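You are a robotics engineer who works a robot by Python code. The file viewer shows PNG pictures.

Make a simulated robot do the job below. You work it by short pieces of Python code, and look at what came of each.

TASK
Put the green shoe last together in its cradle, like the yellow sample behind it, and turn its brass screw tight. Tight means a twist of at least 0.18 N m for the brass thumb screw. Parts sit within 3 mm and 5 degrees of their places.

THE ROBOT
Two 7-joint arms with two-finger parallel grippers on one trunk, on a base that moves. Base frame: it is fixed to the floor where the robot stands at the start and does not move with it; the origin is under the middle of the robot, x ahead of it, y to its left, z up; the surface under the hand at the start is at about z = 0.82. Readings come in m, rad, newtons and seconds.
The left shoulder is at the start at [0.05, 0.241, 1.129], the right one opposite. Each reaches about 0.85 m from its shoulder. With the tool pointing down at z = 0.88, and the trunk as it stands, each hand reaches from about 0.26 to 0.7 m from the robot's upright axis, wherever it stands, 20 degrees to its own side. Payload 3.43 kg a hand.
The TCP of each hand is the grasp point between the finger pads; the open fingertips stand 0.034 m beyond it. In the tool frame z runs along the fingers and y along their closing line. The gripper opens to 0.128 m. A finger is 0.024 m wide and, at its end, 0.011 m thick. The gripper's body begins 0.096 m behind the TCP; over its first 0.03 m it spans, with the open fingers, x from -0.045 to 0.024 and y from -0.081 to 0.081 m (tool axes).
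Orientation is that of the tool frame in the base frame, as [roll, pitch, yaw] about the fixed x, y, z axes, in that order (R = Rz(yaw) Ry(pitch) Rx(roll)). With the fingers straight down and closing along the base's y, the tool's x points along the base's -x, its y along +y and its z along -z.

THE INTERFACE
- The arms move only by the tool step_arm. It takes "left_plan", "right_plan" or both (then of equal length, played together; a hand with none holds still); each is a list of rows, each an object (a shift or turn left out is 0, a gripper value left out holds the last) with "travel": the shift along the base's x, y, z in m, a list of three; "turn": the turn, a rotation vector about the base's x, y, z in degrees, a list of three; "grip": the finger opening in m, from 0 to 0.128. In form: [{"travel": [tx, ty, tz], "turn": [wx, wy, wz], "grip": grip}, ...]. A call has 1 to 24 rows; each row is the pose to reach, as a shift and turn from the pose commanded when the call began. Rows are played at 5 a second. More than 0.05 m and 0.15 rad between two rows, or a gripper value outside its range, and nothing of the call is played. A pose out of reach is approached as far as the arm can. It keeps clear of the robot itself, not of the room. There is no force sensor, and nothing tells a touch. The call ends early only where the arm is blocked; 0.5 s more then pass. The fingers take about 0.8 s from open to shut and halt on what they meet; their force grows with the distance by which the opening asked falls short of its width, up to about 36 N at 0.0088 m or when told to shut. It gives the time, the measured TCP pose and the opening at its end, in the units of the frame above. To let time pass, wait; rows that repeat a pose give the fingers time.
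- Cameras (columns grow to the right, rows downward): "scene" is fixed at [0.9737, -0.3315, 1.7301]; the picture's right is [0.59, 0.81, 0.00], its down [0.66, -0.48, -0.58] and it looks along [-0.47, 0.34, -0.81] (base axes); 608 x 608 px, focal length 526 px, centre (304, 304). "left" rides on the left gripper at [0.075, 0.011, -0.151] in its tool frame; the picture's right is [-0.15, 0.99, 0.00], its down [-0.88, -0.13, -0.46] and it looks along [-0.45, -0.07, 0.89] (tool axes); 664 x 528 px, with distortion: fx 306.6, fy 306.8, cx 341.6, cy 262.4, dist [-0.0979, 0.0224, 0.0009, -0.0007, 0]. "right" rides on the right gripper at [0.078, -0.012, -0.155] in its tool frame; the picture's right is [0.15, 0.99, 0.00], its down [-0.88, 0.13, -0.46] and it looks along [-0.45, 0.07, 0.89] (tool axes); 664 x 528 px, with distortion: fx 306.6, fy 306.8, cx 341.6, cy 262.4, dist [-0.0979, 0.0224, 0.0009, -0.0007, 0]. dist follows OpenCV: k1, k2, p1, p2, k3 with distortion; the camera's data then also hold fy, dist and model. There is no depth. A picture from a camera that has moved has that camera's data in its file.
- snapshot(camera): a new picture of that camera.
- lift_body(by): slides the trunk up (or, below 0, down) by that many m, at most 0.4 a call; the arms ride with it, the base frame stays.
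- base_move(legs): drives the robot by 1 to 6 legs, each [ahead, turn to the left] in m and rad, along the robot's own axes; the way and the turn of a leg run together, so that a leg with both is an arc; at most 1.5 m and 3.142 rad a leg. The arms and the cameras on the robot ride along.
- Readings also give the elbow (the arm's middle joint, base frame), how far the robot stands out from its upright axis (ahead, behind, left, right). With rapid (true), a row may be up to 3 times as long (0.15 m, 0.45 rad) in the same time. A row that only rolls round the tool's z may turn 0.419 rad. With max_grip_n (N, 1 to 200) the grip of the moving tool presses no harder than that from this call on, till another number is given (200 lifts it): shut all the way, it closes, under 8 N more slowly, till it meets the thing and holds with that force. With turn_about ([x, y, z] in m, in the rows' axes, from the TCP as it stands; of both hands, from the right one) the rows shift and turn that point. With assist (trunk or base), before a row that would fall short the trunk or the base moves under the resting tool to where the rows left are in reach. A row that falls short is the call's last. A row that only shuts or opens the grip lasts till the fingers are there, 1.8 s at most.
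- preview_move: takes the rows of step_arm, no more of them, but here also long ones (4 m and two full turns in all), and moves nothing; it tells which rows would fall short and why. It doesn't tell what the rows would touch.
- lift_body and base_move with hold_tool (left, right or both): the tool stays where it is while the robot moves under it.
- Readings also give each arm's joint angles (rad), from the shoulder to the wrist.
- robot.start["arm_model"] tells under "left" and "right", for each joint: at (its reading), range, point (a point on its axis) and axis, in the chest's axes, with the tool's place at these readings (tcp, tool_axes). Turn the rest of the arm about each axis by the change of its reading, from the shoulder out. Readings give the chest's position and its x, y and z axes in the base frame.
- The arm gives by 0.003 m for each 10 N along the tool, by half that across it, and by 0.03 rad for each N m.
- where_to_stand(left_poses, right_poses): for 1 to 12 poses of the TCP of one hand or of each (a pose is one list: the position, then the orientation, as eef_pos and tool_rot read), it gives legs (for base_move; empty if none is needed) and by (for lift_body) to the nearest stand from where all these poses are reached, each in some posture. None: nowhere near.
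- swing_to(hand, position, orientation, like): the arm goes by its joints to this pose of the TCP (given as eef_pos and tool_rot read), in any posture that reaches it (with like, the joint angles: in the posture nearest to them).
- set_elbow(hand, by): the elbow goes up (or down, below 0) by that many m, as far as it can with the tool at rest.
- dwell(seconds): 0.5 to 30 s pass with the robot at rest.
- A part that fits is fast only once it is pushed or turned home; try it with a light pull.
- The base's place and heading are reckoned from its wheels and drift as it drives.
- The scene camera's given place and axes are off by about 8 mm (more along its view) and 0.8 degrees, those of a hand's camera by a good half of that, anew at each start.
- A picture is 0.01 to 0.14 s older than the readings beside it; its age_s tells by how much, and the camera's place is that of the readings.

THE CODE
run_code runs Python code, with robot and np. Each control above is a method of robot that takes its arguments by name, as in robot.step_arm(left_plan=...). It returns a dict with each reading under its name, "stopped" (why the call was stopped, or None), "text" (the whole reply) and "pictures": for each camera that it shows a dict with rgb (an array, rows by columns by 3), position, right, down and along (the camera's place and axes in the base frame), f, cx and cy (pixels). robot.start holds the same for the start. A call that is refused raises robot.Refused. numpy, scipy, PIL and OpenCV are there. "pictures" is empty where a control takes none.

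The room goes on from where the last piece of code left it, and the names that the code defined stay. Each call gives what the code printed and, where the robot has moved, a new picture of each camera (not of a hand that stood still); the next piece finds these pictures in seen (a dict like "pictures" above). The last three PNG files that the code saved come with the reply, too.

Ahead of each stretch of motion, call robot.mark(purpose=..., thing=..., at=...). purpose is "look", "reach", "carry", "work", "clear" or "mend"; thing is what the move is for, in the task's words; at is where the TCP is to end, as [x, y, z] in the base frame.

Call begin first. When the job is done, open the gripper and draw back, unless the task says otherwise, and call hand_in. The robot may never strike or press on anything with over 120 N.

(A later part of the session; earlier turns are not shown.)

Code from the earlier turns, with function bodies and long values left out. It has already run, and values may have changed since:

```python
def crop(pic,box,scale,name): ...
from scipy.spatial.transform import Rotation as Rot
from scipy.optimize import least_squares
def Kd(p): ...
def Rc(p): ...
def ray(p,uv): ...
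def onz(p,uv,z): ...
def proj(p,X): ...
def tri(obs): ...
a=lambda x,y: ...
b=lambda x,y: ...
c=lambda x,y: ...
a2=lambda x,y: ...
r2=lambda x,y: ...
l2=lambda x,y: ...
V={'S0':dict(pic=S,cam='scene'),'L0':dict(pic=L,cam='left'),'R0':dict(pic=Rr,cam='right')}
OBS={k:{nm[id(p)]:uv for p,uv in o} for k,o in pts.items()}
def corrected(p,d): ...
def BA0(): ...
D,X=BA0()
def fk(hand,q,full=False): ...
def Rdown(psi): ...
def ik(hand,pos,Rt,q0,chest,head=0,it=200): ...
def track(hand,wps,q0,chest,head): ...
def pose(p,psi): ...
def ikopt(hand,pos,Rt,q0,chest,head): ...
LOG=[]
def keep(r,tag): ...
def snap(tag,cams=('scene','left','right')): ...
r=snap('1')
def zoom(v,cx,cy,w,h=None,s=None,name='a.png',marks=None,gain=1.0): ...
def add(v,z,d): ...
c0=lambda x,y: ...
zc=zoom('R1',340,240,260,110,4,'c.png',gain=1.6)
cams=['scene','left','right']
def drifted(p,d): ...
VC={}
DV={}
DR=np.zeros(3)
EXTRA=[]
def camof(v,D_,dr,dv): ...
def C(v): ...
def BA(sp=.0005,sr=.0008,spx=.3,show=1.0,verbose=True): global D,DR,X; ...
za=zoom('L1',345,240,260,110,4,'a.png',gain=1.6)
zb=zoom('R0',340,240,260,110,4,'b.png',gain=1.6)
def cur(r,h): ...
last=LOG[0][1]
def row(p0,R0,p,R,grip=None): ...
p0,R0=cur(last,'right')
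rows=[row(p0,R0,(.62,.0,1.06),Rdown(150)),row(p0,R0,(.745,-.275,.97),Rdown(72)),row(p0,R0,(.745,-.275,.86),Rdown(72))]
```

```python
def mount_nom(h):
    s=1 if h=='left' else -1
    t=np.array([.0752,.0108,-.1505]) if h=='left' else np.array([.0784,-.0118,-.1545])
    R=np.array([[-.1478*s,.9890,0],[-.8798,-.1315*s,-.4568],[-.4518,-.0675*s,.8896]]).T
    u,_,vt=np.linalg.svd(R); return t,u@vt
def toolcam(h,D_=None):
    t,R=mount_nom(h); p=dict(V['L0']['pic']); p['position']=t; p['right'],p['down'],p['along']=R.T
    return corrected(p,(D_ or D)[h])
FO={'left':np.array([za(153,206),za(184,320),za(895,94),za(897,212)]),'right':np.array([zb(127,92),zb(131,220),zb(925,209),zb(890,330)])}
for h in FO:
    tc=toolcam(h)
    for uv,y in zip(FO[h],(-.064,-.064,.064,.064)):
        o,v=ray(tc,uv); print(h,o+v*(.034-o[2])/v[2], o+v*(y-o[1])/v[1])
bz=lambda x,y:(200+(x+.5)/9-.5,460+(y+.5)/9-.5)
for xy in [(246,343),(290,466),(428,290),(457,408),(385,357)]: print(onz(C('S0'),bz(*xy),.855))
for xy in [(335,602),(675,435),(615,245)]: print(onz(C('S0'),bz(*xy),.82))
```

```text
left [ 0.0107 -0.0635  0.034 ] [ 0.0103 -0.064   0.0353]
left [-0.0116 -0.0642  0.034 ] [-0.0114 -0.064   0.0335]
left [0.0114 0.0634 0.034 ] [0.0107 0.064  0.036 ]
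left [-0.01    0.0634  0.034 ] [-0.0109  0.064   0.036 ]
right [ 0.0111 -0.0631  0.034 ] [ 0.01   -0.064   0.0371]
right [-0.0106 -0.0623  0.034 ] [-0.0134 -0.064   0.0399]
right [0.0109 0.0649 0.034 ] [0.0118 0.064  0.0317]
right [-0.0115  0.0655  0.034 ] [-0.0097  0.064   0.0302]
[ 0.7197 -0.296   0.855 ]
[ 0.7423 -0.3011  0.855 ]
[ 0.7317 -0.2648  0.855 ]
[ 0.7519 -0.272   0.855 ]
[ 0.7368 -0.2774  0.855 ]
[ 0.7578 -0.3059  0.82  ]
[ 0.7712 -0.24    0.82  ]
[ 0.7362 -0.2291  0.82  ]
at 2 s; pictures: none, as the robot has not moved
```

```python
FT=np.array([[.011,-.064,.034],[-.011,-.064,.034],[.011,.064,.034],[-.011,.064,.034]])
def fing(D_,Xs): return np.concatenate([((proj(toolcam(h,D_),FT)-FO[h])/.7).ravel() for h in FO])
EXTRA[:]=[fing]; BA()
from scipy.interpolate import CubicSpline, PchipInterpolator
from scipy.spatial.transform import Slerp
CMD={}; GR={'left':.128,'right':.128}
CMD['right']=(np.array([.4887,.2950,1.0965]),Rdown(180+np.degrees(.5955)))
def TP(p,psi,tilt=None):
    return (np.array(p,float),np.array(psi) if np.ndim(psi) else Rdown(psi))
def path(h,wps,vs=.04,vr=.14,n=None,ease=True,start=None):
    # smooth curve through poses (pos,R); neighbours less than 170 deg apart; returns poses per row
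    W=[start or CMD[h]]+list(wps)
    d=[max(np.linalg.norm(b_[0]-a_[0])/vs,Rot.from_matrix(b_[1]@a_[1].T).magnitude()/vr,1e-3) for a_,b_ in zip(W[:-1],W[1:])]
    t=np.r_[0,np.cumsum(d)]; Pp=PchipInterpolator(t,np.array([w[0] for w in W])); sl=Slerp(t,Rot.from_matrix([w[1] for w in W]))
    N=n or int(np.ceil(t[-1]))+(2 if ease and t[-1]>2 else 0)
    while True:
        w=np.ones(N)
        if ease and N>=4: w[0]=.45;w[-1]=.3;w[-2]=.7;w[1]=.85
        ts=np.minimum(np.cumsum(w)/w.sum()*t[-1],t[-1]); out=[(Pp(u),sl(u).as_matrix()) for u in ts]
        o=[W[0]]+out
        if all(np.linalg.norm(b_[0]-a_[0])<.049 and Rot.from_matrix(b_[1]@a_[1].T).magnitude()<.148 for a_,b_ in zip(o[:-1],o[1:])): return out
        N+=1
def show(r,hs):
    for h in hs:
        p,R=cur(r,h); print(h,'t',r['time'],'pos',p,'err mm',((p-CMD[h][0])*1000).round(1),'rot err deg',np.degrees(Rot.from_matrix(R@CMD[h][1].T).as_rotvec()).round(2),'grip',r[h+'_gripper_width'],'q',np.round(r[h+'_joint angles'],2))
    if r['stopped']: print('STOPPED',r['stopped'],r['text'])
def play(left=None,right=None,gl=None,gr=None,tag=None,preview=False,**kw):
    global last
    pl={h:list(p) for h,p in (('left',left),('right',right)) if p is not None}; g={'left':gl,'right':gr}
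    N=max(len(p) for p in pl.values())
    for h in pl:
        pl[h]+=[pl[h][-1]]*(N-len(pl[h]))
        if g[h] is None or np.ndim(g[h])==0: g[h]=[g[h]]*N
        else: g[h]=list(g[h])+[g[h][-1]]*(N-len(g[h]))
    if preview:
        k=max(1,int(np.ceil(N/24))); ii=list(range(N-1,-1,-k))[::-1]
        print(robot.preview_move(**{h+'_plan':[row(*CMD[h],*pl[h][i]) for i in ii] for h in pl})['text']); return
    nc=int(np.ceil(N/24)); sz=int(np.ceil(N/nc))
    for i0 in range(0,N,sz):
        ii=range(i0,min(N,i0+sz))
        r=robot.step_arm(**{h+'_plan':[row(*CMD[h],*pl[h][i],g[h][i]) for i in ii] for h in pl},**kw)
        for h in pl: CMD[h]=pl[h][ii[-1]]
        last=r
        if r['stopped']: break
    show(r,pl)
    if tag: keep(r,tag)
    return r
robot.mark(purpose='reach',thing='instep block of the green shoe last',at=[0.66,-0.08,1.05])
pr=path('right',[TP((.66,-.08,1.05),135)]); print(len(pr))
r=play(right=pr,tag='2'); print(r['text']); print(r['pictures'].keys())
```

```text
L0 16 rms 0.21 dv [-0.12  0.03  0.14] [-0.018 -0.008 -0.017] []
L1 18 rms 0.18 dv [ 0.04 -0.07 -0.11] [0.016 0.006 0.008] []
R0 18 rms 0.16 dv [ 0.17 -0.24  0.28] [-0.002 -0.01   0.006] []
R1 21 rms 0.17 dv [-0.08  0.26 -0.33] [-0.003  0.009  0.002] []
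S0 29 rms 0.15 dv [0. 0. 0.] [-0.  0.  0.] []
scene [ 2.26  5.44 -6.63] [-0.619  0.369  0.389] sd [3.2 3.2 2.6] [0.16 0.17 0.14]
left [ -2.24   0.23 -12.25] [-0.157 -0.139  0.357] sd [0.5 0.7 0.7] [0.15 0.11 0.11]
right [ 1.11 -0.61  6.4 ] [-0.189 -0.188 -0.165] sd [0.5 0.6 0.7] [0.16 0.13 0.1 ]
drift [ 0.0014  0.0034 -0.0097]
13
right t 5.1 pos [ 0.6609 -0.0807  1.049 ] err mm [ 0.9 -0.7 -1. ] rot err deg [ 0.06 -0.23  0.1 ] grip 0.128 q [ 2.04  1.34 -1.58  1.89  1.82 -1.95  1.98]
time: 5.1
left_eef_pos: [0.1897, 0.4774, 1.1257]
left_tool_rot: [-3.142, 0.0, -2.544]
left_gripper_width: 0.1279
left_joint angles: [0.094, 2.152, 0.452, 2.056, -0.798, 1.712, -2.487]
left_elbow: [-0.104, 0.4774, 1.3052]
right_eef_pos: [0.6609, -0.0807, 1.049]
right_tool_rot: [3.138, 0.002, 2.358]
right_gripper_width: 0.128
right_joint angles: [2.039, 1.339, -1.581, 1.89, 1.824, -1.951, 1.981]
right_elbow: [0.5399, -0.3287, 1.1685]
right joints allow a turn about the tool's z of: [1.047, -4.887]
trunk travel left (down, up): [-0.3, 0.101]
robot x, y, heading: [0.1319, 0.0388, 0.596]
stands out: [0.453, 0.28, 0.57, 0.599]
chest position: [0.129, 0.0416, 1.1272]
chest axes: [[0.8279, 0.5609, 0.0], [-0.5609, 0.8279, 0.0], [0.0, 0.0, 1.0]]
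dict_keys([])
at 5 s; pictures: scene, right
```

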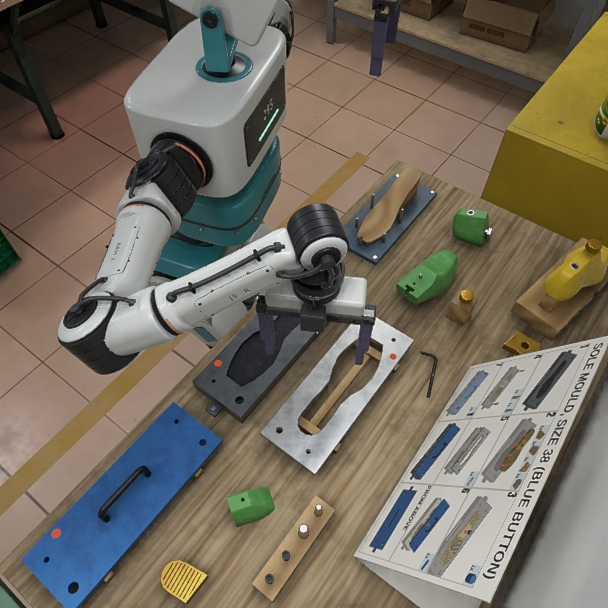

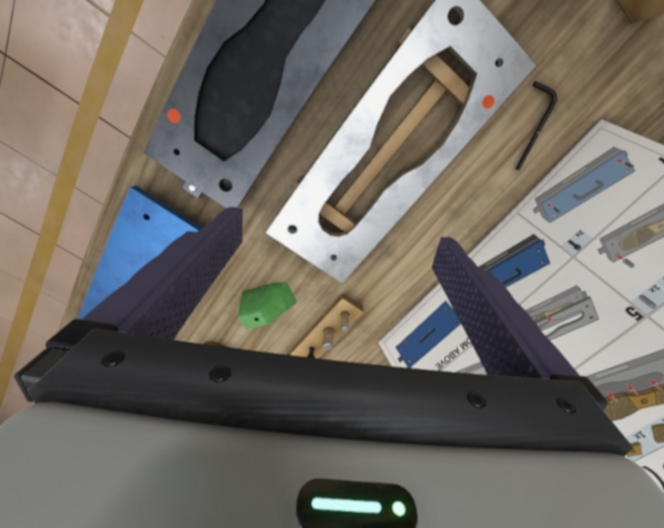

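```python
snap('2',('right',))
CH=np.array([.1305,.0395,1.129]); HD=.5955
tgt=TP((.44,.36,1.02),268)
q1,e=ikopt('left',tgt[0],tgt[1],np.array([2.0,.3,-1.7,1.7,-1.8,1.7,-1]),CH,HD); print(q1,e)
robot.mark(purpose='reach',thing='fore part of the green shoe last',at=[0.583,0.306,0.858])
r=robot.swing_to(hand='left',position=list(map(float,tgt[0])),orientation=list(map(float,Rot.from_matrix(tgt[1]).as_euler('xyz'))),like=list(map(float,q1)))
CMD['left']=tgt; last=r; show(r,['left']); print(r['text']); keep(r,'3'); snap('3',('left',))
```

```text
[ 2.0622  0.4619 -1.7922  1.6983 -1.1365  1.5287 -1.0237] 1.25921805164906e-05
Traceback (most recent call last):
  File "code17", line 7, in <module>
    r=robot.swing_to(hand='left',position=list(map(float,tgt[0])),orientation=list(map(float,Rot.from_matrix(tgt[1]).as_euler('xyz'))),like=list(map(float,q1)))
Refused: it found no way there; nothing moved
at 5 s; pictures: scene
```

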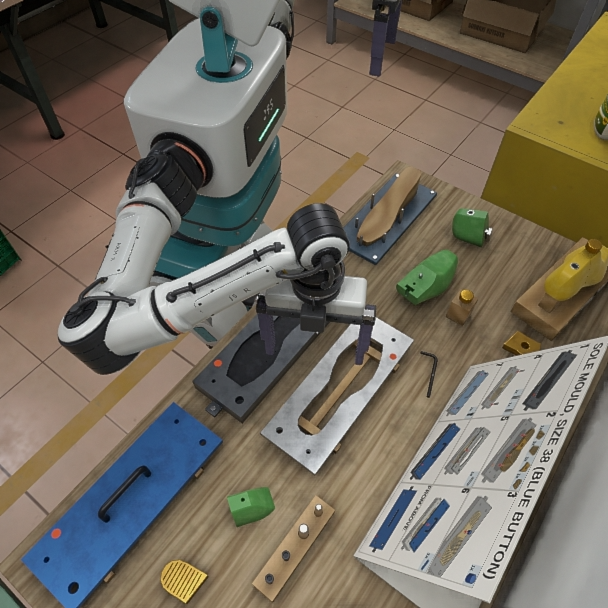

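```python
RB=Rot.from_euler('z',HD).as_matrix()
q0=np.array(last['left_joint angles']) if 'left_joint angles' in last else None
def jpath(q1,verbose=False):
    pts_=[];til=[]
    for f in np.linspace(0,1,21):
        t,R,P_,A_=fk('left',q0*(1-f)+q1*f,True); pts_.append(RB@t+CH); til.append(np.degrees(np.arccos(-R[2,2])))
    pts_=np.array(pts_); u=pts_[-1]-pts_[0]; s_=np.clip((pts_-pts_[0])@u/(u@u),0,1)
    dev=np.linalg.norm(pts_-pts_[0]-s_[:,None]*u,axis=1).max()
    return round(dev,3),round(min(pts_[0,2],pts_[-1,2])-pts_[:,2].min(),3),round(max(til))
print(jpath(q1))
for p,psi in [((.44,.36,1.02),268),((.5,.34,1.0),272),((.56,.30,.98),279),((.58,.29,.96),279),((.45,.36,1.08),268)]:
    for ql in ([2.0,.3,-1.7,1.7,-1.8,1.7,-1],[1.5,.3,-1.5,1.4,-1.5,1.7,-1],[1.0,.6,-1.0,1.5,-2,1.9,-1]):
        q,e=ik('left',p,Rdown(psi),ql,CH,HD); print(p,q.round(2),round(e,4),jpath(q))
```

```text
code18:7: RuntimeWarning: invalid value encountered in arccos
  t,R,P_,A_=fk('left',q0*(1-f)+q1*f,True); pts_.append(RB@t+CH); til.append(np.degrees(np.arccos(-R[2,2])))
(np.float64(0.071), np.float64(0.0), 40)
(0.44, 0.36, 1.02) [ 1.84  0.48 -1.51  1.7  -1.31  1.72 -0.95] 0.0 (np.float64(0.087), np.float64(0.001), 35)
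(0.44, 0.36, 1.02) [ 1.72  0.46 -1.36  1.7  -1.4   1.83 -0.93] 0.0001 (np.float64(0.096), np.float64(0.006), 32)
(0.44, 0.36, 1.02) [ 1.56  0.41 -1.15  1.7  -1.53  1.99 -0.91] 0.0002 (np.float64(0.108), np.float64(0.016), 28)
(0.5, 0.34, 1.0) [ 1.79  0.29 -1.53  1.46 -1.37  1.69 -0.94] 0.0 (np.float64(0.108), np.float64(0.002), 39)
(0.5, 0.34, 1.0) [ 1.7   0.28 -1.4   1.46 -1.47  1.78 -0.93] 0.0 (np.float64(0.117), np.float64(0.006), 37)
(0.5, 0.34, 1.0) [ 1.5   0.22 -1.13  1.46 -1.69  1.99 -0.93] 0.0002 (np.float64(0.138), np.float64(0.022), 31)
(0.56, 0.3, 0.98) [ 1.75  0.05 -1.55  1.16 -1.42  1.67 -0.88] 0.0 (np.float64(0.136), np.float64(0.006), 45)
(0.56, 0.3, 0.98) [ 1.68  0.04 -1.44  1.16 -1.52  1.74 -0.88] 0.0 (np.float64(0.144), np.float64(0.009), 43)
(0.56, 0.3, 0.98) [ 1.45 -0.04 -1.05  1.16 -1.92  1.99 -0.92] 0.0002 (np.float64(0.18), np.float64(0.034), 35)
(0.58, 0.29, 0.96) [ 1.71 -0.03 -1.56  1.05 -1.45  1.64 -0.92] 0.0 (np.float64(0.148), np.float64(0.008), 47)
(0.58, 0.29, 0.96) [ 1.65 -0.04 -1.46  1.05 -1.55  1.7  -0.92] 0.0001 (np.float64(0.156), np.float64(0.011), 45)
(0.58, 0.29, 0.96) [ 1.42 -0.11 -1.05  1.05 -2.    1.95 -0.97] 0.0001 (np.float64(0.196), np.float64(0.035), 36)
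(0.45, 0.36, 1.08) [ 1.93  0.42 -1.46  1.55 -1.23  1.82 -1.  ] 0.0 (np.float64(0.086), np.float64(0.023), 37)
(0.45, 0.36, 1.08) [ 1.82  0.4  -1.3   1.55 -1.33  1.93 -0.97] 0.0 (np.float64(0.095), np.float64(0.03), 35)
(0.45, 0.36, 1.08) [ 1.76  0.38 -1.22  1.55 -1.39  1.99 -0.96] 0.0002 (np.float64(0.099), np.float64(0.034), 34)
at 5 s; pictures: none, as the robot has not moved
```

```python
for p,psi,ql in [((.44,.36,1.02),268,[1.72,.46,-1.36,1.7,-1.4,1.83,-.93]),((.48,.35,1.01),270,[1.7,.28,-1.4,1.46,-1.47,1.78,-.93]),((.48,.35,1.05),270,[1.7,.28,-1.4,1.46,-1.47,1.78,-.93]),((.56,.30,.99),279,[1.75,.05,-1.55,1.16,-1.42,1.67,-.88])]:
    tgt=TP(p,psi); q1,e=ik('left',p,tgt[1],ql,CH,HD)
    try:
        r=robot.swing_to(hand='left',position=list(map(float,tgt[0])),orientation=list(map(float,Rot.from_matrix(tgt[1]).as_euler('xyz'))),like=list(map(float,q1)))
    except robot.Refused as ex:
        print(p,'refused',ex); continue
    CMD['left']=tgt; last=r; show(r,['left']); print(r['text']); keep(r,'3'); snap('3',('left',)); break
```

```text
(0.44, 0.36, 1.02) refused it found no way there; nothing moved
(0.48, 0.35, 1.01) refused it found no way there; nothing moved
(0.48, 0.35, 1.05) refused it found no way there; nothing moved
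(0.56, 0.3, 0.99) refused it found no way there; nothing moved
at 5 s; pictures: scene
```

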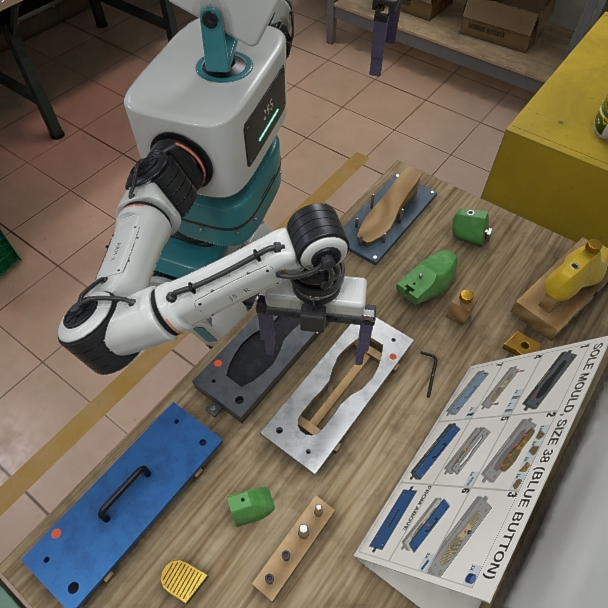

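```python
CMD['left']=(np.array([.1896,.4773,1.1257]),Rdown(180+np.degrees(.597)))
for p,psi in [((.44,.36,1.02),268),((.48,.35,1.01),270),((.35,.45,1.0),250),((.40,.32,.88),270),((.40,.32,.88),380),((.53,.467,.87),370),((.583,.306,.86),279)]:
    print(p,psi,robot.preview_move(left_plan=[row(*CMD['left'],*TP(p,psi))])['text'])
print(robot.where_to_stand(left_poses=[pose((.44,.36,1.02),268),pose((.583,.306,.86),279)])['text'])
```

```text
(0.44, 0.36, 1.02) 268 left hand would fall short: row 1 (row 1: joint 1, 2 at its end (1 is at the shoulder); short by 0.038 m and 0.122 rad; another posture of the arm reaches the last pose; with assist the robot looks for a place from which the rows are in reach)
(0.48, 0.35, 1.01) 270 left hand would fall short: row 1 (row 1: joint 1, 2 at its end (1 is at the shoulder); short by 0.082 m and 0.227 rad; another posture of the arm reaches the last pose; with assist the robot looks for a place from which the rows are in reach)
(0.35, 0.45, 1.0) 250 every row is in reach
(0.4, 0.32, 0.88) 270 left hand would fall short: row 1 (row 1: joint 1, 2 at its end (1 is at the shoulder); short by 0.05 m and 0.14 rad; another posture of the arm reaches the last pose; with assist the robot looks for a place from which the rows are in reach)
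(0.4, 0.32, 0.88) 380 left hand would fall short: row 1 (row 1: joint 1, 2 at its end (1 is at the shoulder); short by 0.048 m and 0.384 rad; another posture of the arm reaches the last pose; with assist the robot looks for a place from which the rows are in reach)
(0.53, 0.467, 0.87) 370 left hand would fall short: row 1 (row 1: joint 1, 2 at its end (1 is at the shoulder); short by 0.106 m and 0.663 rad; another posture of the arm reaches the last pose; with assist the robot looks for a place from which the rows are in reach)
(0.583, 0.306, 0.86) 279 left hand would fall short: row 1 (row 1: joint 1, 2 at its end (1 is at the shoulder); short by 0.218 m and 0.489 rad; another posture of the arm reaches the last pose; with assist the robot looks for a place from which the rows are in reach)
legs: [[0.075, 0.0]]
by: 0.0
at 5 s; pictures: scene
```

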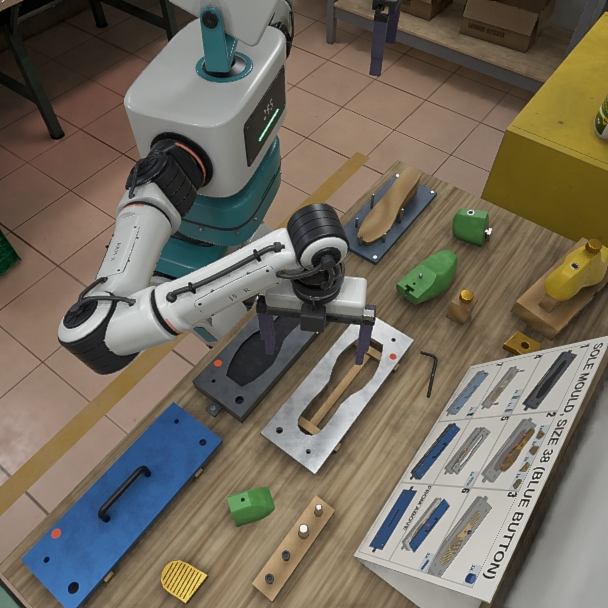

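```python
def tryswing(p,psi,ql,like=True):
    global last
    tgt=TP(p,psi); q1,e=ik('left',p,tgt[1],ql,CH,HD)
    kw=dict(like=list(map(float,q1))) if like else {}
    try:
        r=robot.swing_to(hand='left',position=list(map(float,tgt[0])),orientation=list(map(float,Rot.from_matrix(tgt[1]).as_euler('xyz'))),**kw)
    except robot.Refused as ex:
        print(p,psi,q1.round(2),'refused',ex); return False
    CMD['left']=tgt; last=r; show(r,['left']); print(r['text']); keep(r,'3'); snap('3',('left',)); return True
for p,psi,ql in [((.40,.38,1.02),255,[1.9,.6,-1.6,1.8,-1.3,1.7,-1.2]),((.40,.38,.98),268,[1.8,.6,-1.6,1.8,-1.3,1.6,-1.2]),((.35,.43,1.0),250,[1.8,.8,-1.6,1.8,-1.3,1.7,-1.5]),((.44,.36,1.12),268,[2.1,.5,-1.6,1.5,-1.1,1.8,-1.2]),((.30,.45,1.05),235,[2,.9,-1.6,1.9,-1.2,1.7,-1.8]),((.25,.47,1.1),220,[2.1,1.0,-1.6,1.9,-1.,1.7,-2.2])]:
    if tryswing(p,psi,ql): break
```

```text
left t 11.5 pos [0.4003 0.3816 1.0202] err mm [0.3 1.6 0.2] rot err deg [-0.25  0.16  0.09] grip 0.1279 q [ 1.86  0.62 -1.52  1.83 -1.28  1.72 -1.18]
time: 11.5
left_eef_pos: [0.4003, 0.3816, 1.0202]
left_tool_rot: [3.14, -0.005, -1.831]
left_gripper_width: 0.1279
left_joint angles: [1.862, 0.618, -1.515, 1.834, -1.276, 1.721, -1.182]
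left_elbow: [0.1526, 0.5443, 1.2052]
right_eef_pos: [0.6593, -0.0797, 1.0487]
right_tool_rot: [3.138, 0.002, 2.358]
right_gripper_width: 0.128
right_joint angles: [2.044, 1.337, -1.59, 1.894, 1.822, -1.948, 1.981]
right_elbow: [0.5369, -0.3313, 1.1683]
trunk travel left (down, up): [-0.3, 0.101]
robot x, y, heading: [0.1319, 0.0388, 0.596]
stands out: [0.478, 0.28, 0.463, 0.599]
chest position: [0.1297, 0.0408, 1.1282]
chest axes: [[0.8279, 0.5608, 0.0], [-0.5608, 0.8279, 0.0], [0.0, 0.0, 1.0]]
at 12 s; pictures: scene, left
```

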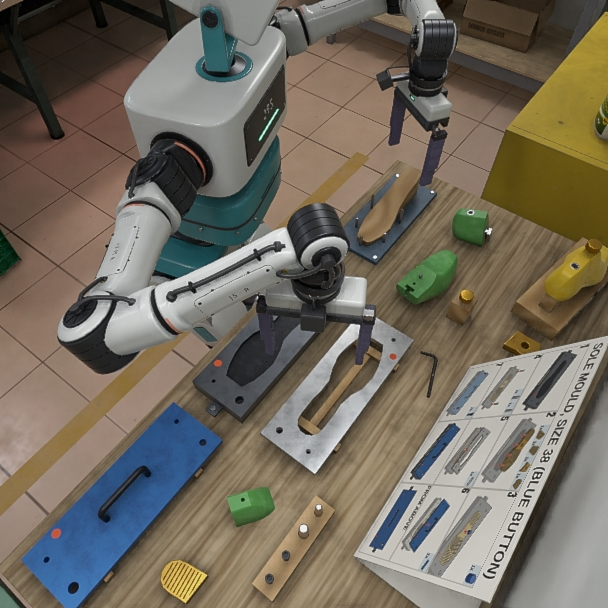

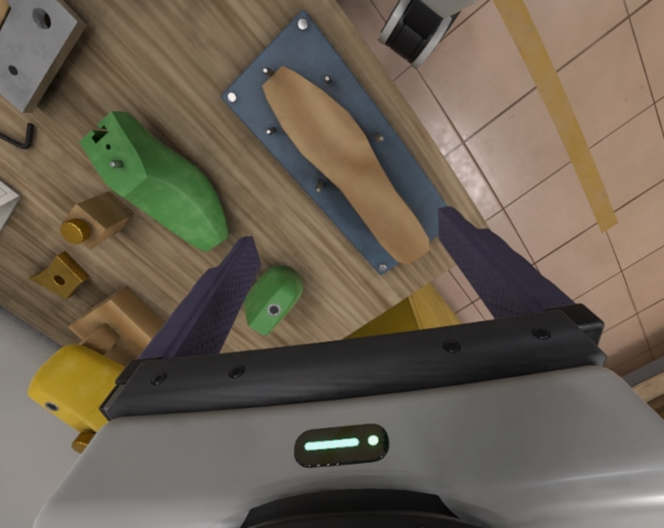

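```python
za=zoom('L3',330,145,240,280,4,'a.png')
zb=zoom('L3',140,180,190,170,6,'b.png')
zc=zoom('R2',300,190,340,330,3,'c.png')
W=[TP((.583,.29,.96),279),TP((.583,.306,.858),279),TP((.56,.31,.94),300),TP((.48,.31,.95),380),TP((.40,.32,.93),466),TP((.40,.32,.865),466),TP((.40,.32,.95),466),TP((.53,.467,.97),370),TP((.53,.467,.86),370),TP((.53,.467,.96),370),TP((.36,.43,.96),286),TP((.36,.43,.9),286)]
print(robot.preview_move(left_plan=[row(*CMD['left'],*w) for w in W])['text'])
```

```text
a.png L3 x0,y0,s 210 5 4
b.png L3 x0,y0,s 45 95 6
c.png R2 x0,y0,s 130 25 3
left hand would fall short: row 5, 6, 7, 8 (row 5: joint 7 at its end (1 is at the shoulder); short by 0.009 m and 0.559 rad; another posture of the arm reaches the last pose; with assist the robot looks for a place from which the rows are in reach)
at 12 s; pictures: scene, a.png, b.png, c.png
```

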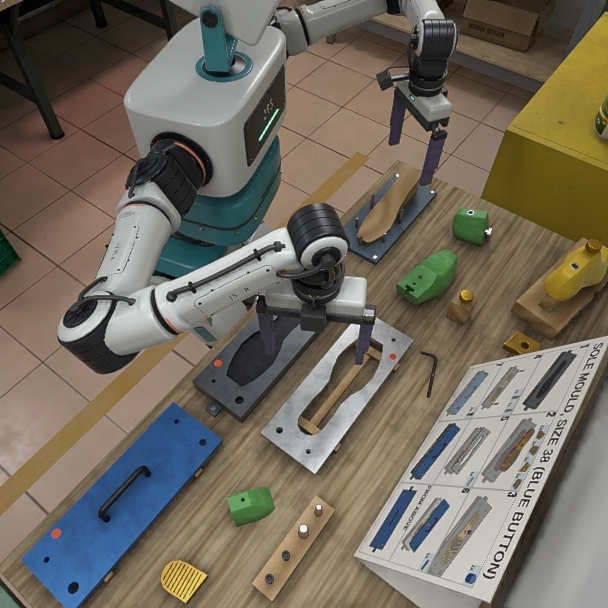

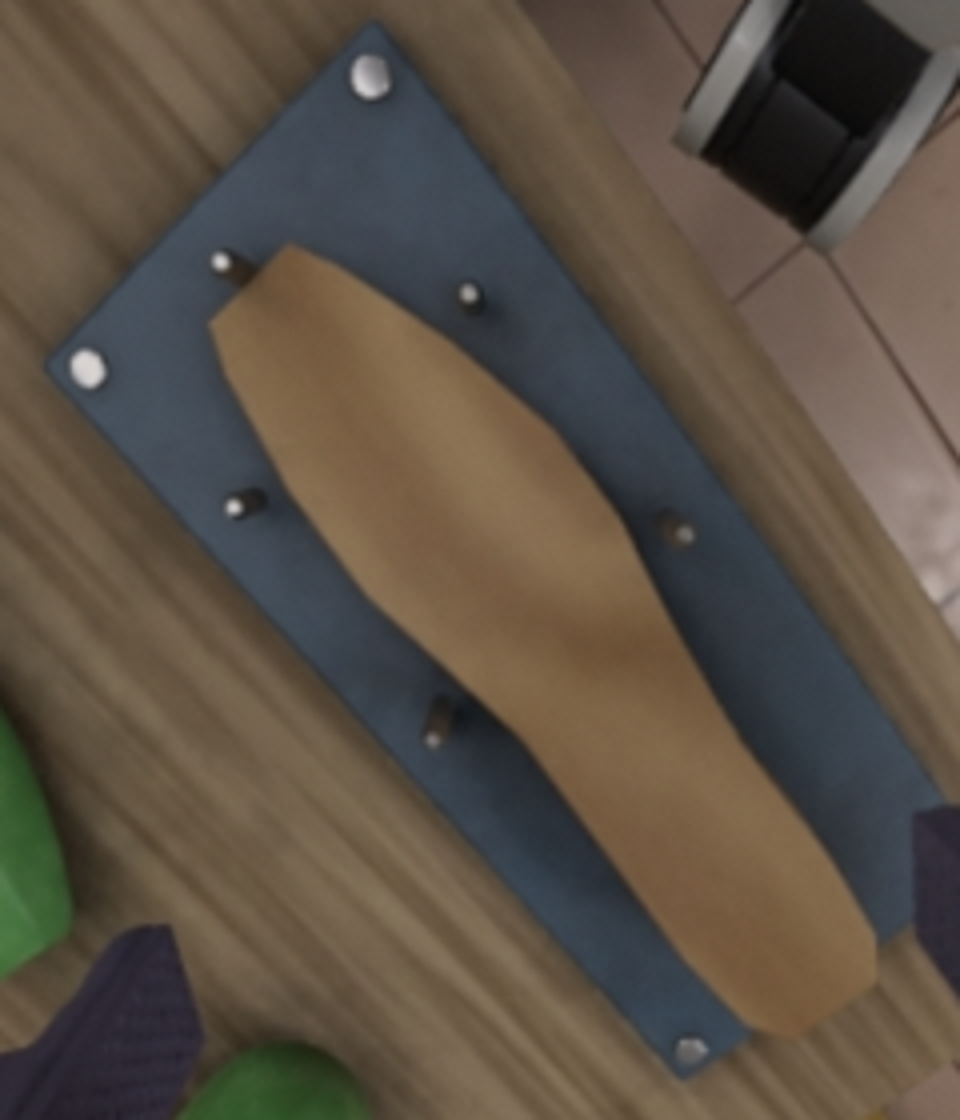

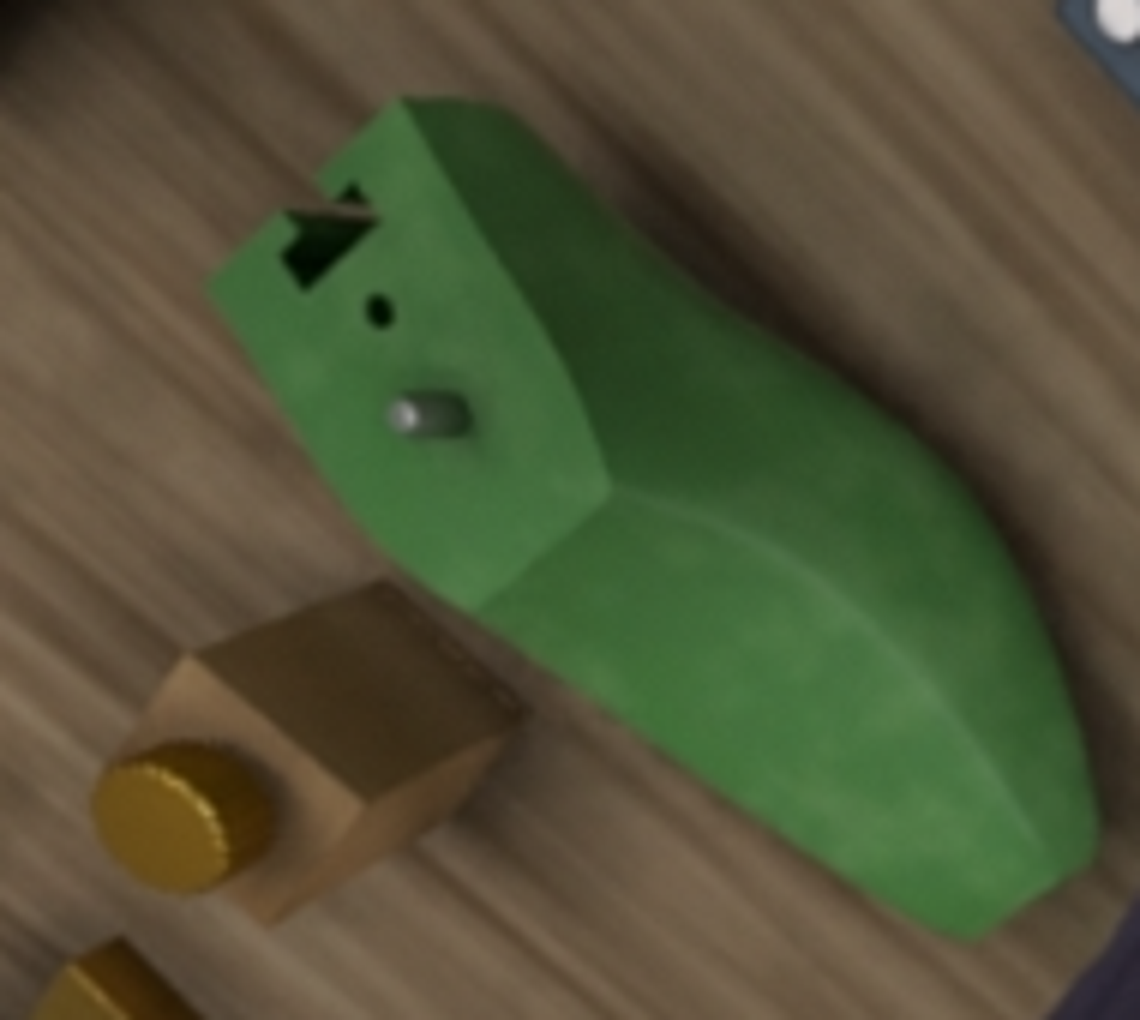

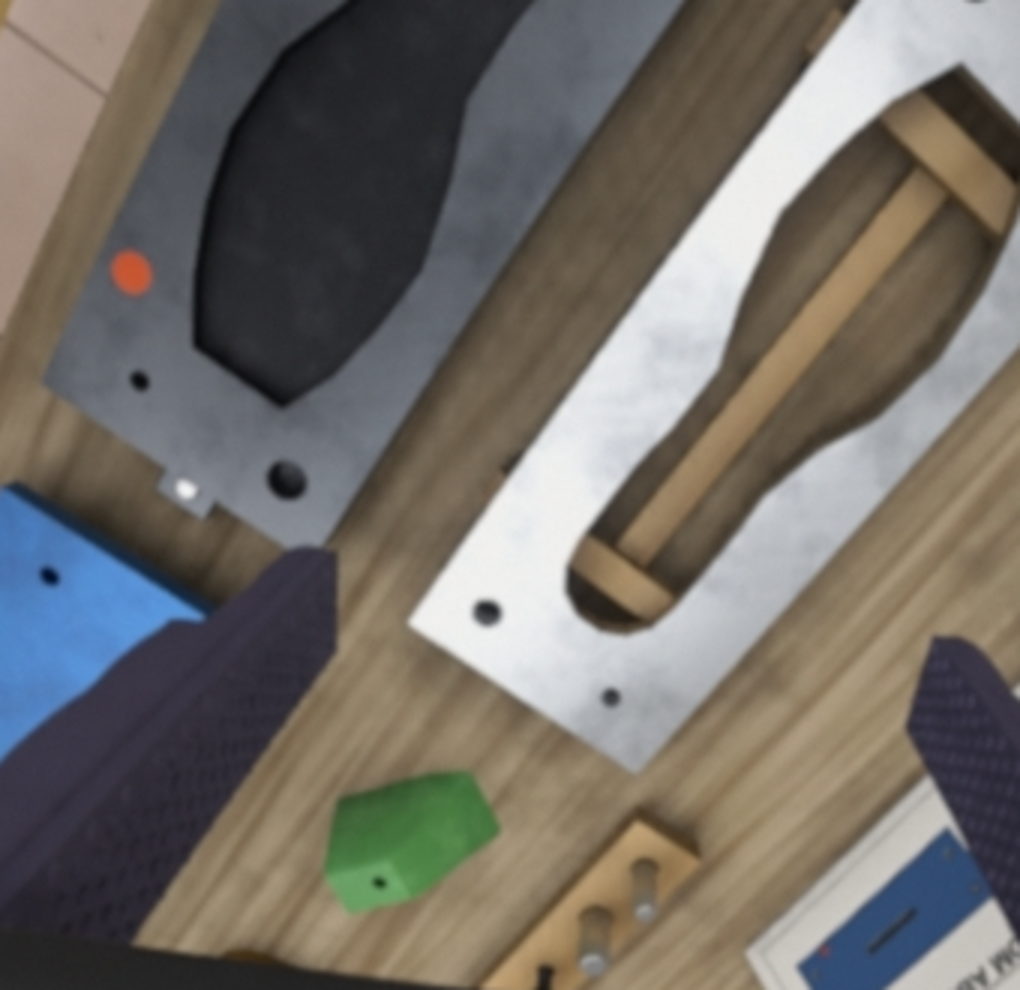

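```python
def rows_of(c0_,poses,grips=None):
    out=[];prev=np.zeros(3)
    for i,(p,R) in enumerate(poses):
        w=Rot.from_matrix(R@c0_[1].T).as_rotvec(); n=np.linalg.norm(w)
        if n>1e-6:
            w=min([w*(1+2*np.pi*k/n) for k in (-2,-1,0,1)],key=lambda x:np.linalg.norm(x-prev))
        prev=w; d=dict(travel=[float(x) for x in np.array(p)-c0_[0]],turn=[float(x) for x in np.degrees(w)])
        if grips is not None and grips[i] is not None: d['grip']=float(grips[i])
        out.append(d)
    return out
def play(left=None,right=None,gl=None,gr=None,tag=None,preview=False,pics=None,**kw):
    global last
    pl={h:list(p) for h,p in (('left',left),('right',right)) if p is not None}; g={'left':gl,'right':gr}
    N=max(len(p) for p in pl.values())
    for h in pl:
        pl[h]+=[pl[h][-1]]*(N-len(pl[h]))
        if g[h] is None or np.ndim(g[h])==0: g[h]=[g[h]]*N
        else: g[h]=list(g[h])+[g[h][-1]]*(N-len(g[h]))
    if preview:
        k=max(1,int(np.ceil(N/24))); ii=list(range(N-1,-1,-k))[::-1]
        print(robot.preview_move(**{h+'_plan':rows_of(CMD[h],[pl[h][i] for i in ii]) for h in pl})['text']); return
    nc=int(np.ceil(N/24)); sz=int(np.ceil(N/nc))
    for i0 in range(0,N,sz):
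        ii=range(i0,min(N,i0+sz))
        r=robot.step_arm(**{h+'_plan':rows_of(CMD[h],[pl[h][i] for i in ii],[g[h][i] for i in ii]) for h in pl},**kw)
        for h in pl: CMD[h]=pl[h][ii[-1]]
        last=r
        if r['stopped']: break
    show(r,pl)
    if tag:
        keep(r,tag); snap(tag,pics or tuple(pl)); CMDS[tag]=dict(CMD); RD[tag]=r
    return r
CMDS={'3':dict(CMD),'2':dict(CMD)};RD={'3':last}
play(left=W,preview=True)
add('L3',za,dict(bolt_near_toe=(370,76),bolt_far_toe=(87,369),bolt_far_heel=(690,1050),pin_toe=(220,261),pin_n1=(469,294),pin_n2=(686,535),pin_f1=(234,508),pin_f2=(434,740)))
add('L3',zb,dict(f_hole=(379,311),f_pin=(403,415),scr_top=(157,826),f_cL=(402,99),f_cR=(208,285),f_sL=(612,486),f_sR=(472,611)))
add('R2',zc,dict(red1=(132,273),g_s1=(140,380),g_b1=(287,479),bl_s=(49,576),m_b1=(487,612),m_s1=(611,697),b_hole=(379,883)))
add('S0',bz,dict(b_hole=(385,357)))
za=zoom('L3',270,295,90,90,10,'a.png')
zb=zoom('L3',50,80,100,160,6,'b.png')
zc=zoom('R2',490,95,140,190,5,'c.png')
```

```text
every row is in reach
a.png L3 x0,y0,s 225 250 10
b.png L3 x0,y0,s 0 0 6
c.png R2 x0,y0,s 420 0 5
at 12 s; pictures: scene, a.png, b.png, c.png
```

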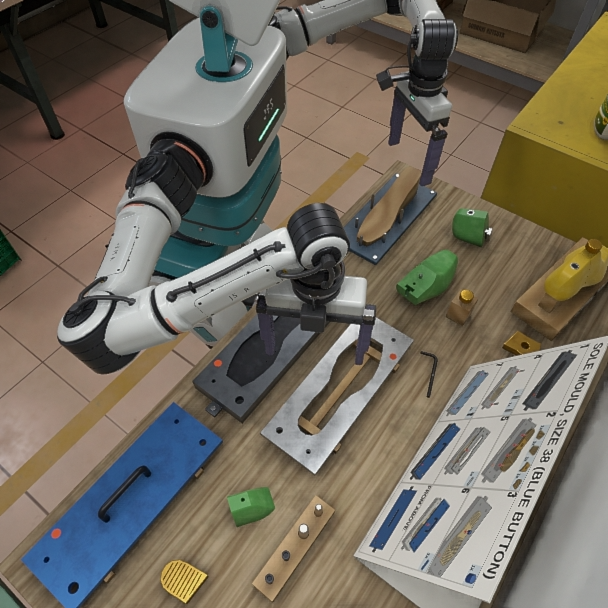

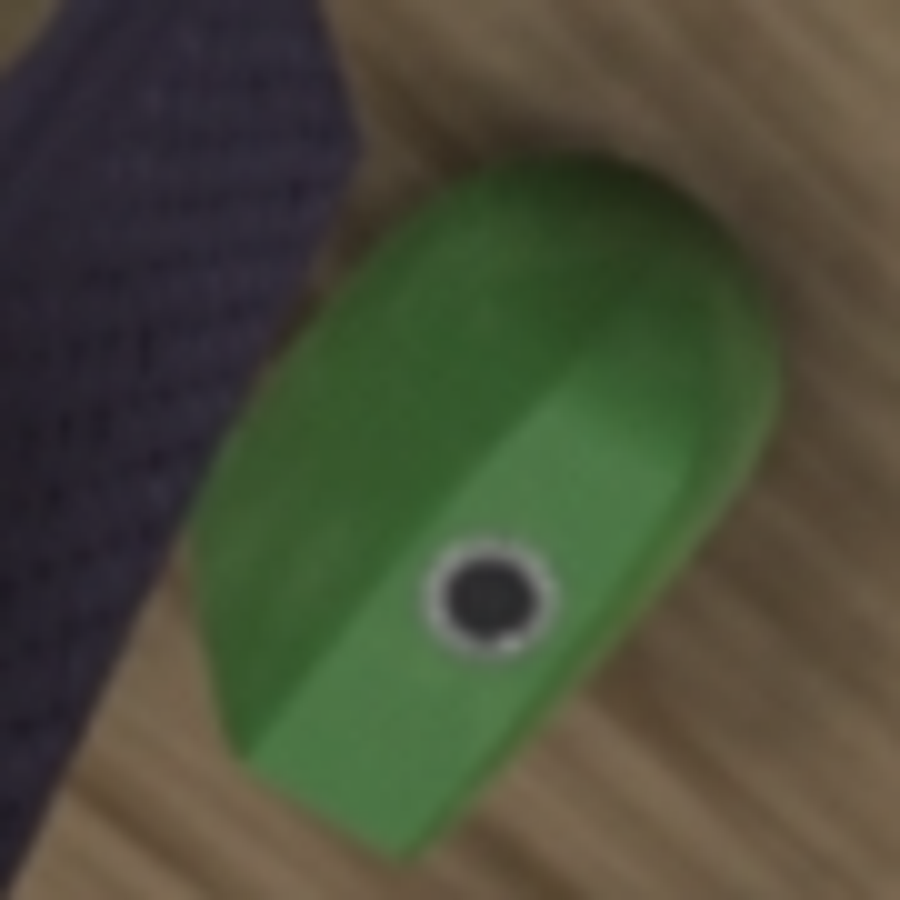

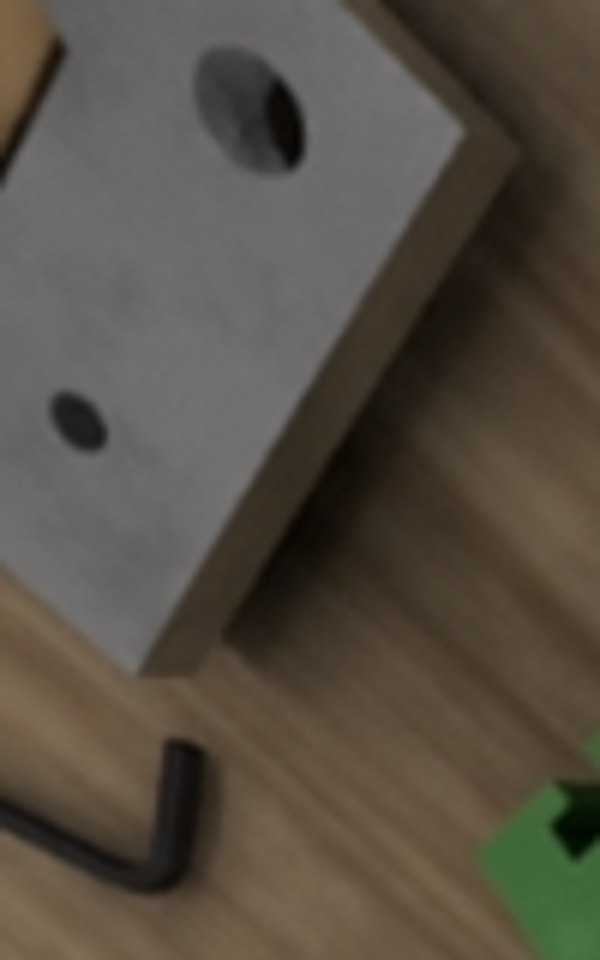

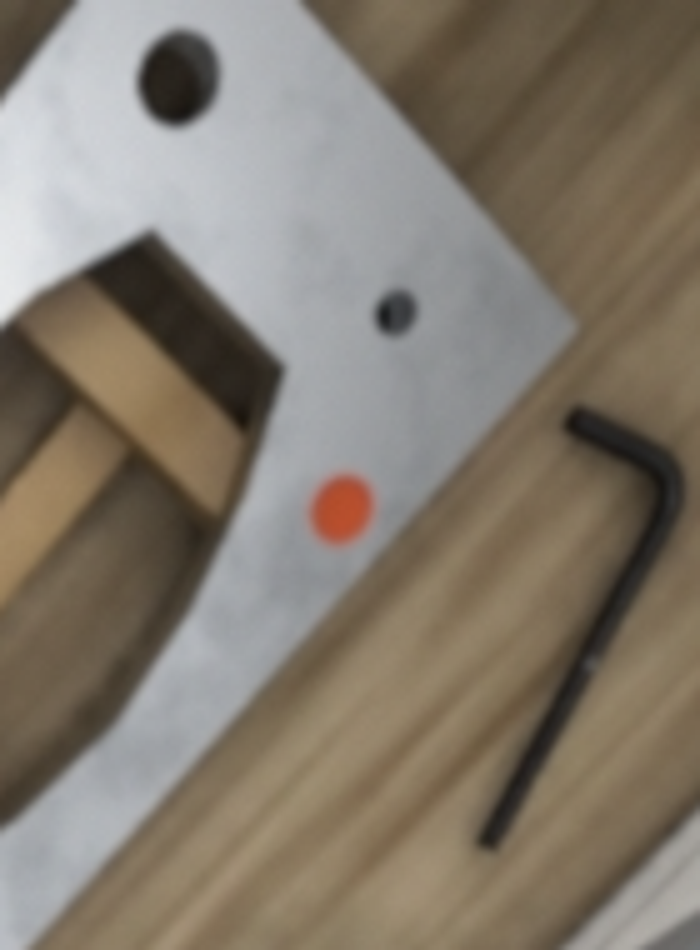

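```python
add('L3',za,dict(thimble=(489,600),h_cR=(243,763),h_cL=(404,861)))
add('L3',zb,dict(m_b2=(250,110),m_s2=(79,421)))
add('R2',zc,dict(m_b2=(178,78),m_s2=(395,313),red2=(342,510),keyend=(486,846)))
zr1=lambda x,y:(220+(x+.5)/5-.5,170+(y+.5)/5-.5)
add('R1',zr1,dict(h_cR=(893,696),h_cL=(968,716)))
add('S0',c0,dict(h_cR=(802,186),h_cL=(823,133)))
BA()
for k in X:
    if k[:2] in('f_','h_','b_','pi','bo','th','sc'): print(k,X[k])
def unit(v): return np.array(v)/np.linalg.norm(v)
Pn=np.array([X[k] for k in ('f_cL','f_cR','f_sL','f_sR','f_hole')]); n=np.linalg.svd(Pn-Pn.mean(0))[2][2]; n*=np.sign(n[2]); print('normal',n,np.degrees(np.arccos(n[2])),(Pn-Pn.mean(0))@n)
ax=unit(X['bolt_near_toe']+X['bolt_far_toe']-X['bolt_near_heel']-X['bolt_far_heel']); print('cradle heading',np.degrees(np.arctan2(ax[1],ax[0])))
```

```text
L0 16 rms 0.25 dv [0.08 0.07 0.08] [-0.025 -0.014 -0.022] []
L1 18 rms 0.2 dv [ 0.05 -0.25 -0.27] [ 0.029 -0.003  0.015] []
L3 20 rms 0.18 dv [-0.34 -0.03  0.14] [-0.005  0.009  0.005] []
R0 18 rms 0.17 dv [-0.01 -0.13 -0.03] [-0.011 -0.016 -0.006] []
R1 23 rms 0.22 dv [-0.13 -0.02 -0.7 ] [ 0.015 -0.01   0.007] []
R2 11 rms 0.08 dv [ 0.5  -0.38  0.34] [0.007 0.031 0.017] []
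S0 33 rms 0.14 dv [ 0. -0. -0.] [-0. -0. -0.] []
scene [-1.42  2.64 -7.29] [-0.741  0.538  0.484] sd [2.5 2.4 1.9] [0.12 0.13 0.1 ]
left [ -2.09  -0.41 -12.45] [-0.319 -0.199  0.516] sd [0.4 0.4 0.6] [0.08 0.09 0.07]
right [ 1.46 -0.66  5.88] [-0.18  -0.275 -0.02 ] sd [0.4 0.5 0.6] [0.1  0.09 0.07]
drift [ 0.0001  0.0033 -0.0099]
bolt_near_toe [0.3725 0.2187 0.8306]
bolt_far_toe [0.4688 0.2458 0.8307]
bolt_near_heel [0.3013 0.4706 0.8309]
bolt_far_heel [0.3973 0.4987 0.8293]
pin_toe [0.4204 0.2443 0.8593]
pin_n1 [0.3713 0.2743 0.8553]
pin_n2 [0.3458 0.3438 0.8716]
pin_f1 [0.4448 0.2932 0.8553]
pin_f2 [0.4227 0.3644 0.8707]
thimble [0.5316 0.4685 0.8847]
f_hole [0.5945 0.2348 0.8732]
f_pin [0.5919 0.2525 0.8868]
scr_top [0.6845 0.2877 0.8897]
f_cL [0.5718 0.2102 0.8689]
f_sL [0.5709 0.2771 0.881 ]
f_sR [0.6074 0.2829 0.8821]
f_cR [0.6227 0.2167 0.869 ]
b_hole [ 0.737  -0.2829  0.8633]
h_cR [0.567  0.4739 0.8922]
h_cL [0.557  0.4948 0.8922]
normal [ 0.015  -0.1846  0.9827] 10.672582168796087 [ 0.0001 -0.0002 -0.0003  0.0002  0.0002]
cradle heading -74.20846678642621
at 12 s; pictures: none, as the robot has not moved
```

```python
def frame(o,x,z):
    z=unit(z); x=unit(x-z*(x@z)); return np.array(o,float),np.c_[x,np.cross(z,x),z]
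xf=unit(X['f_pin']-X['f_hole']-n*((X['f_pin']-X['f_hole'])@n))+unit(np.cross(X['f_cL']-X['f_cR'],n))
FF=frame(X['f_hole'],xf,n); print(FF)
for k in X:
    if k[:2]=='f_': print(k,(FF[1].T@(X[k]-FF[0])*1000).round(1))
Rg=np.diag([-1.,1,-1])  # tool in part frame: camera on the rear side
pre=(FF[0]+FF[1]@[.068,0,.06],FF[1]@Rg)
robot.mark(purpose='reach',thing='fore part of the green shoe last',at=[0.583,0.306,0.858])
r=play(left=path('left',[pre]),tag='4')
```

```text
(array([0.5945, 0.2348, 0.8732]), array([[-0.1306, -0.9913,  0.015 ],
       [ 0.974 , -0.1311, -0.1846],
       [ 0.185 , -0.0094,  0.9827]]))
f_hole [0. 0. 0.]
f_pin [20.1  0.1 10. ]
f_cL [-21.8  25.8  -0. ]
f_sL [45.7 17.8 -0.5]
f_sR [ 46.8 -19.2   0.1]
f_cR [-22.2 -25.6  -0.4]
left t 13.8 pos [0.5859 0.2899 0.9423] err mm [-0.6 -0.1 -2.4] rot err deg [-0.09 -0.18  0.23] grip 0.1279 q [ 1.75 -0.15 -1.7   0.99 -1.49  1.64 -0.91]
at 14 s; pictures: scene, left
```

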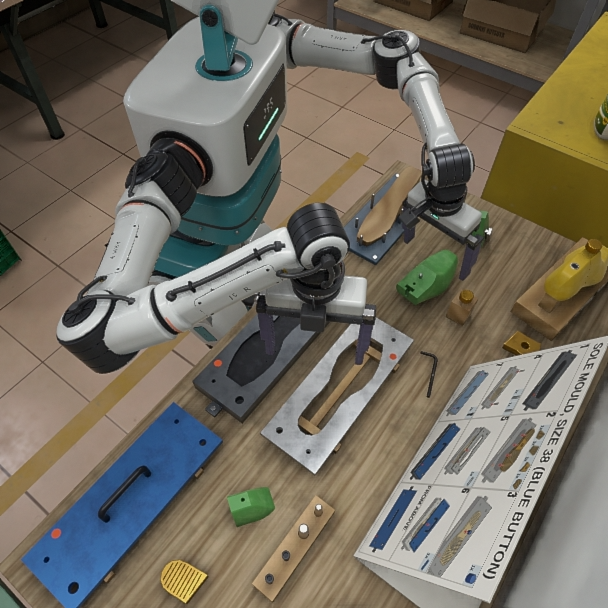

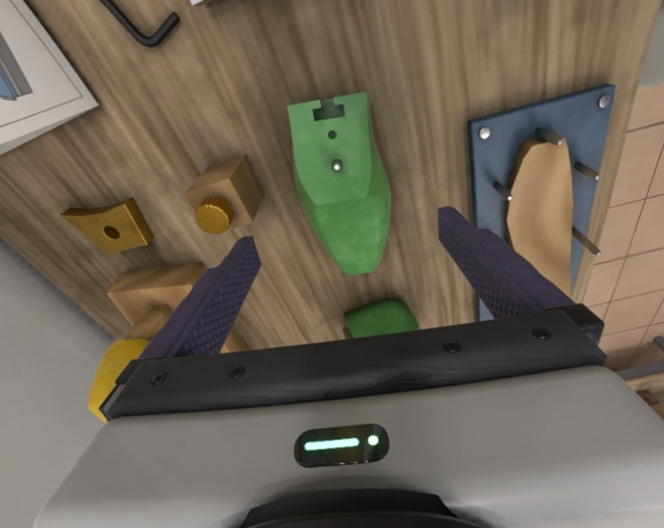

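```python
za=zoom('L4',338,185,140,210,5,'a.png')
zb=zoom('L4',545,180,180,220,5,'b.png')
zc=zoom('L4',330,130,100,100,11,'c.png',gain=1.3)
```

```text
a.png L4 x0,y0,s 268 80 5
b.png L4 x0,y0,s 455 70 5
c.png L4 x0,y0,s 280 80 11
at 14 s; pictures: a.png, b.png, c.png
```

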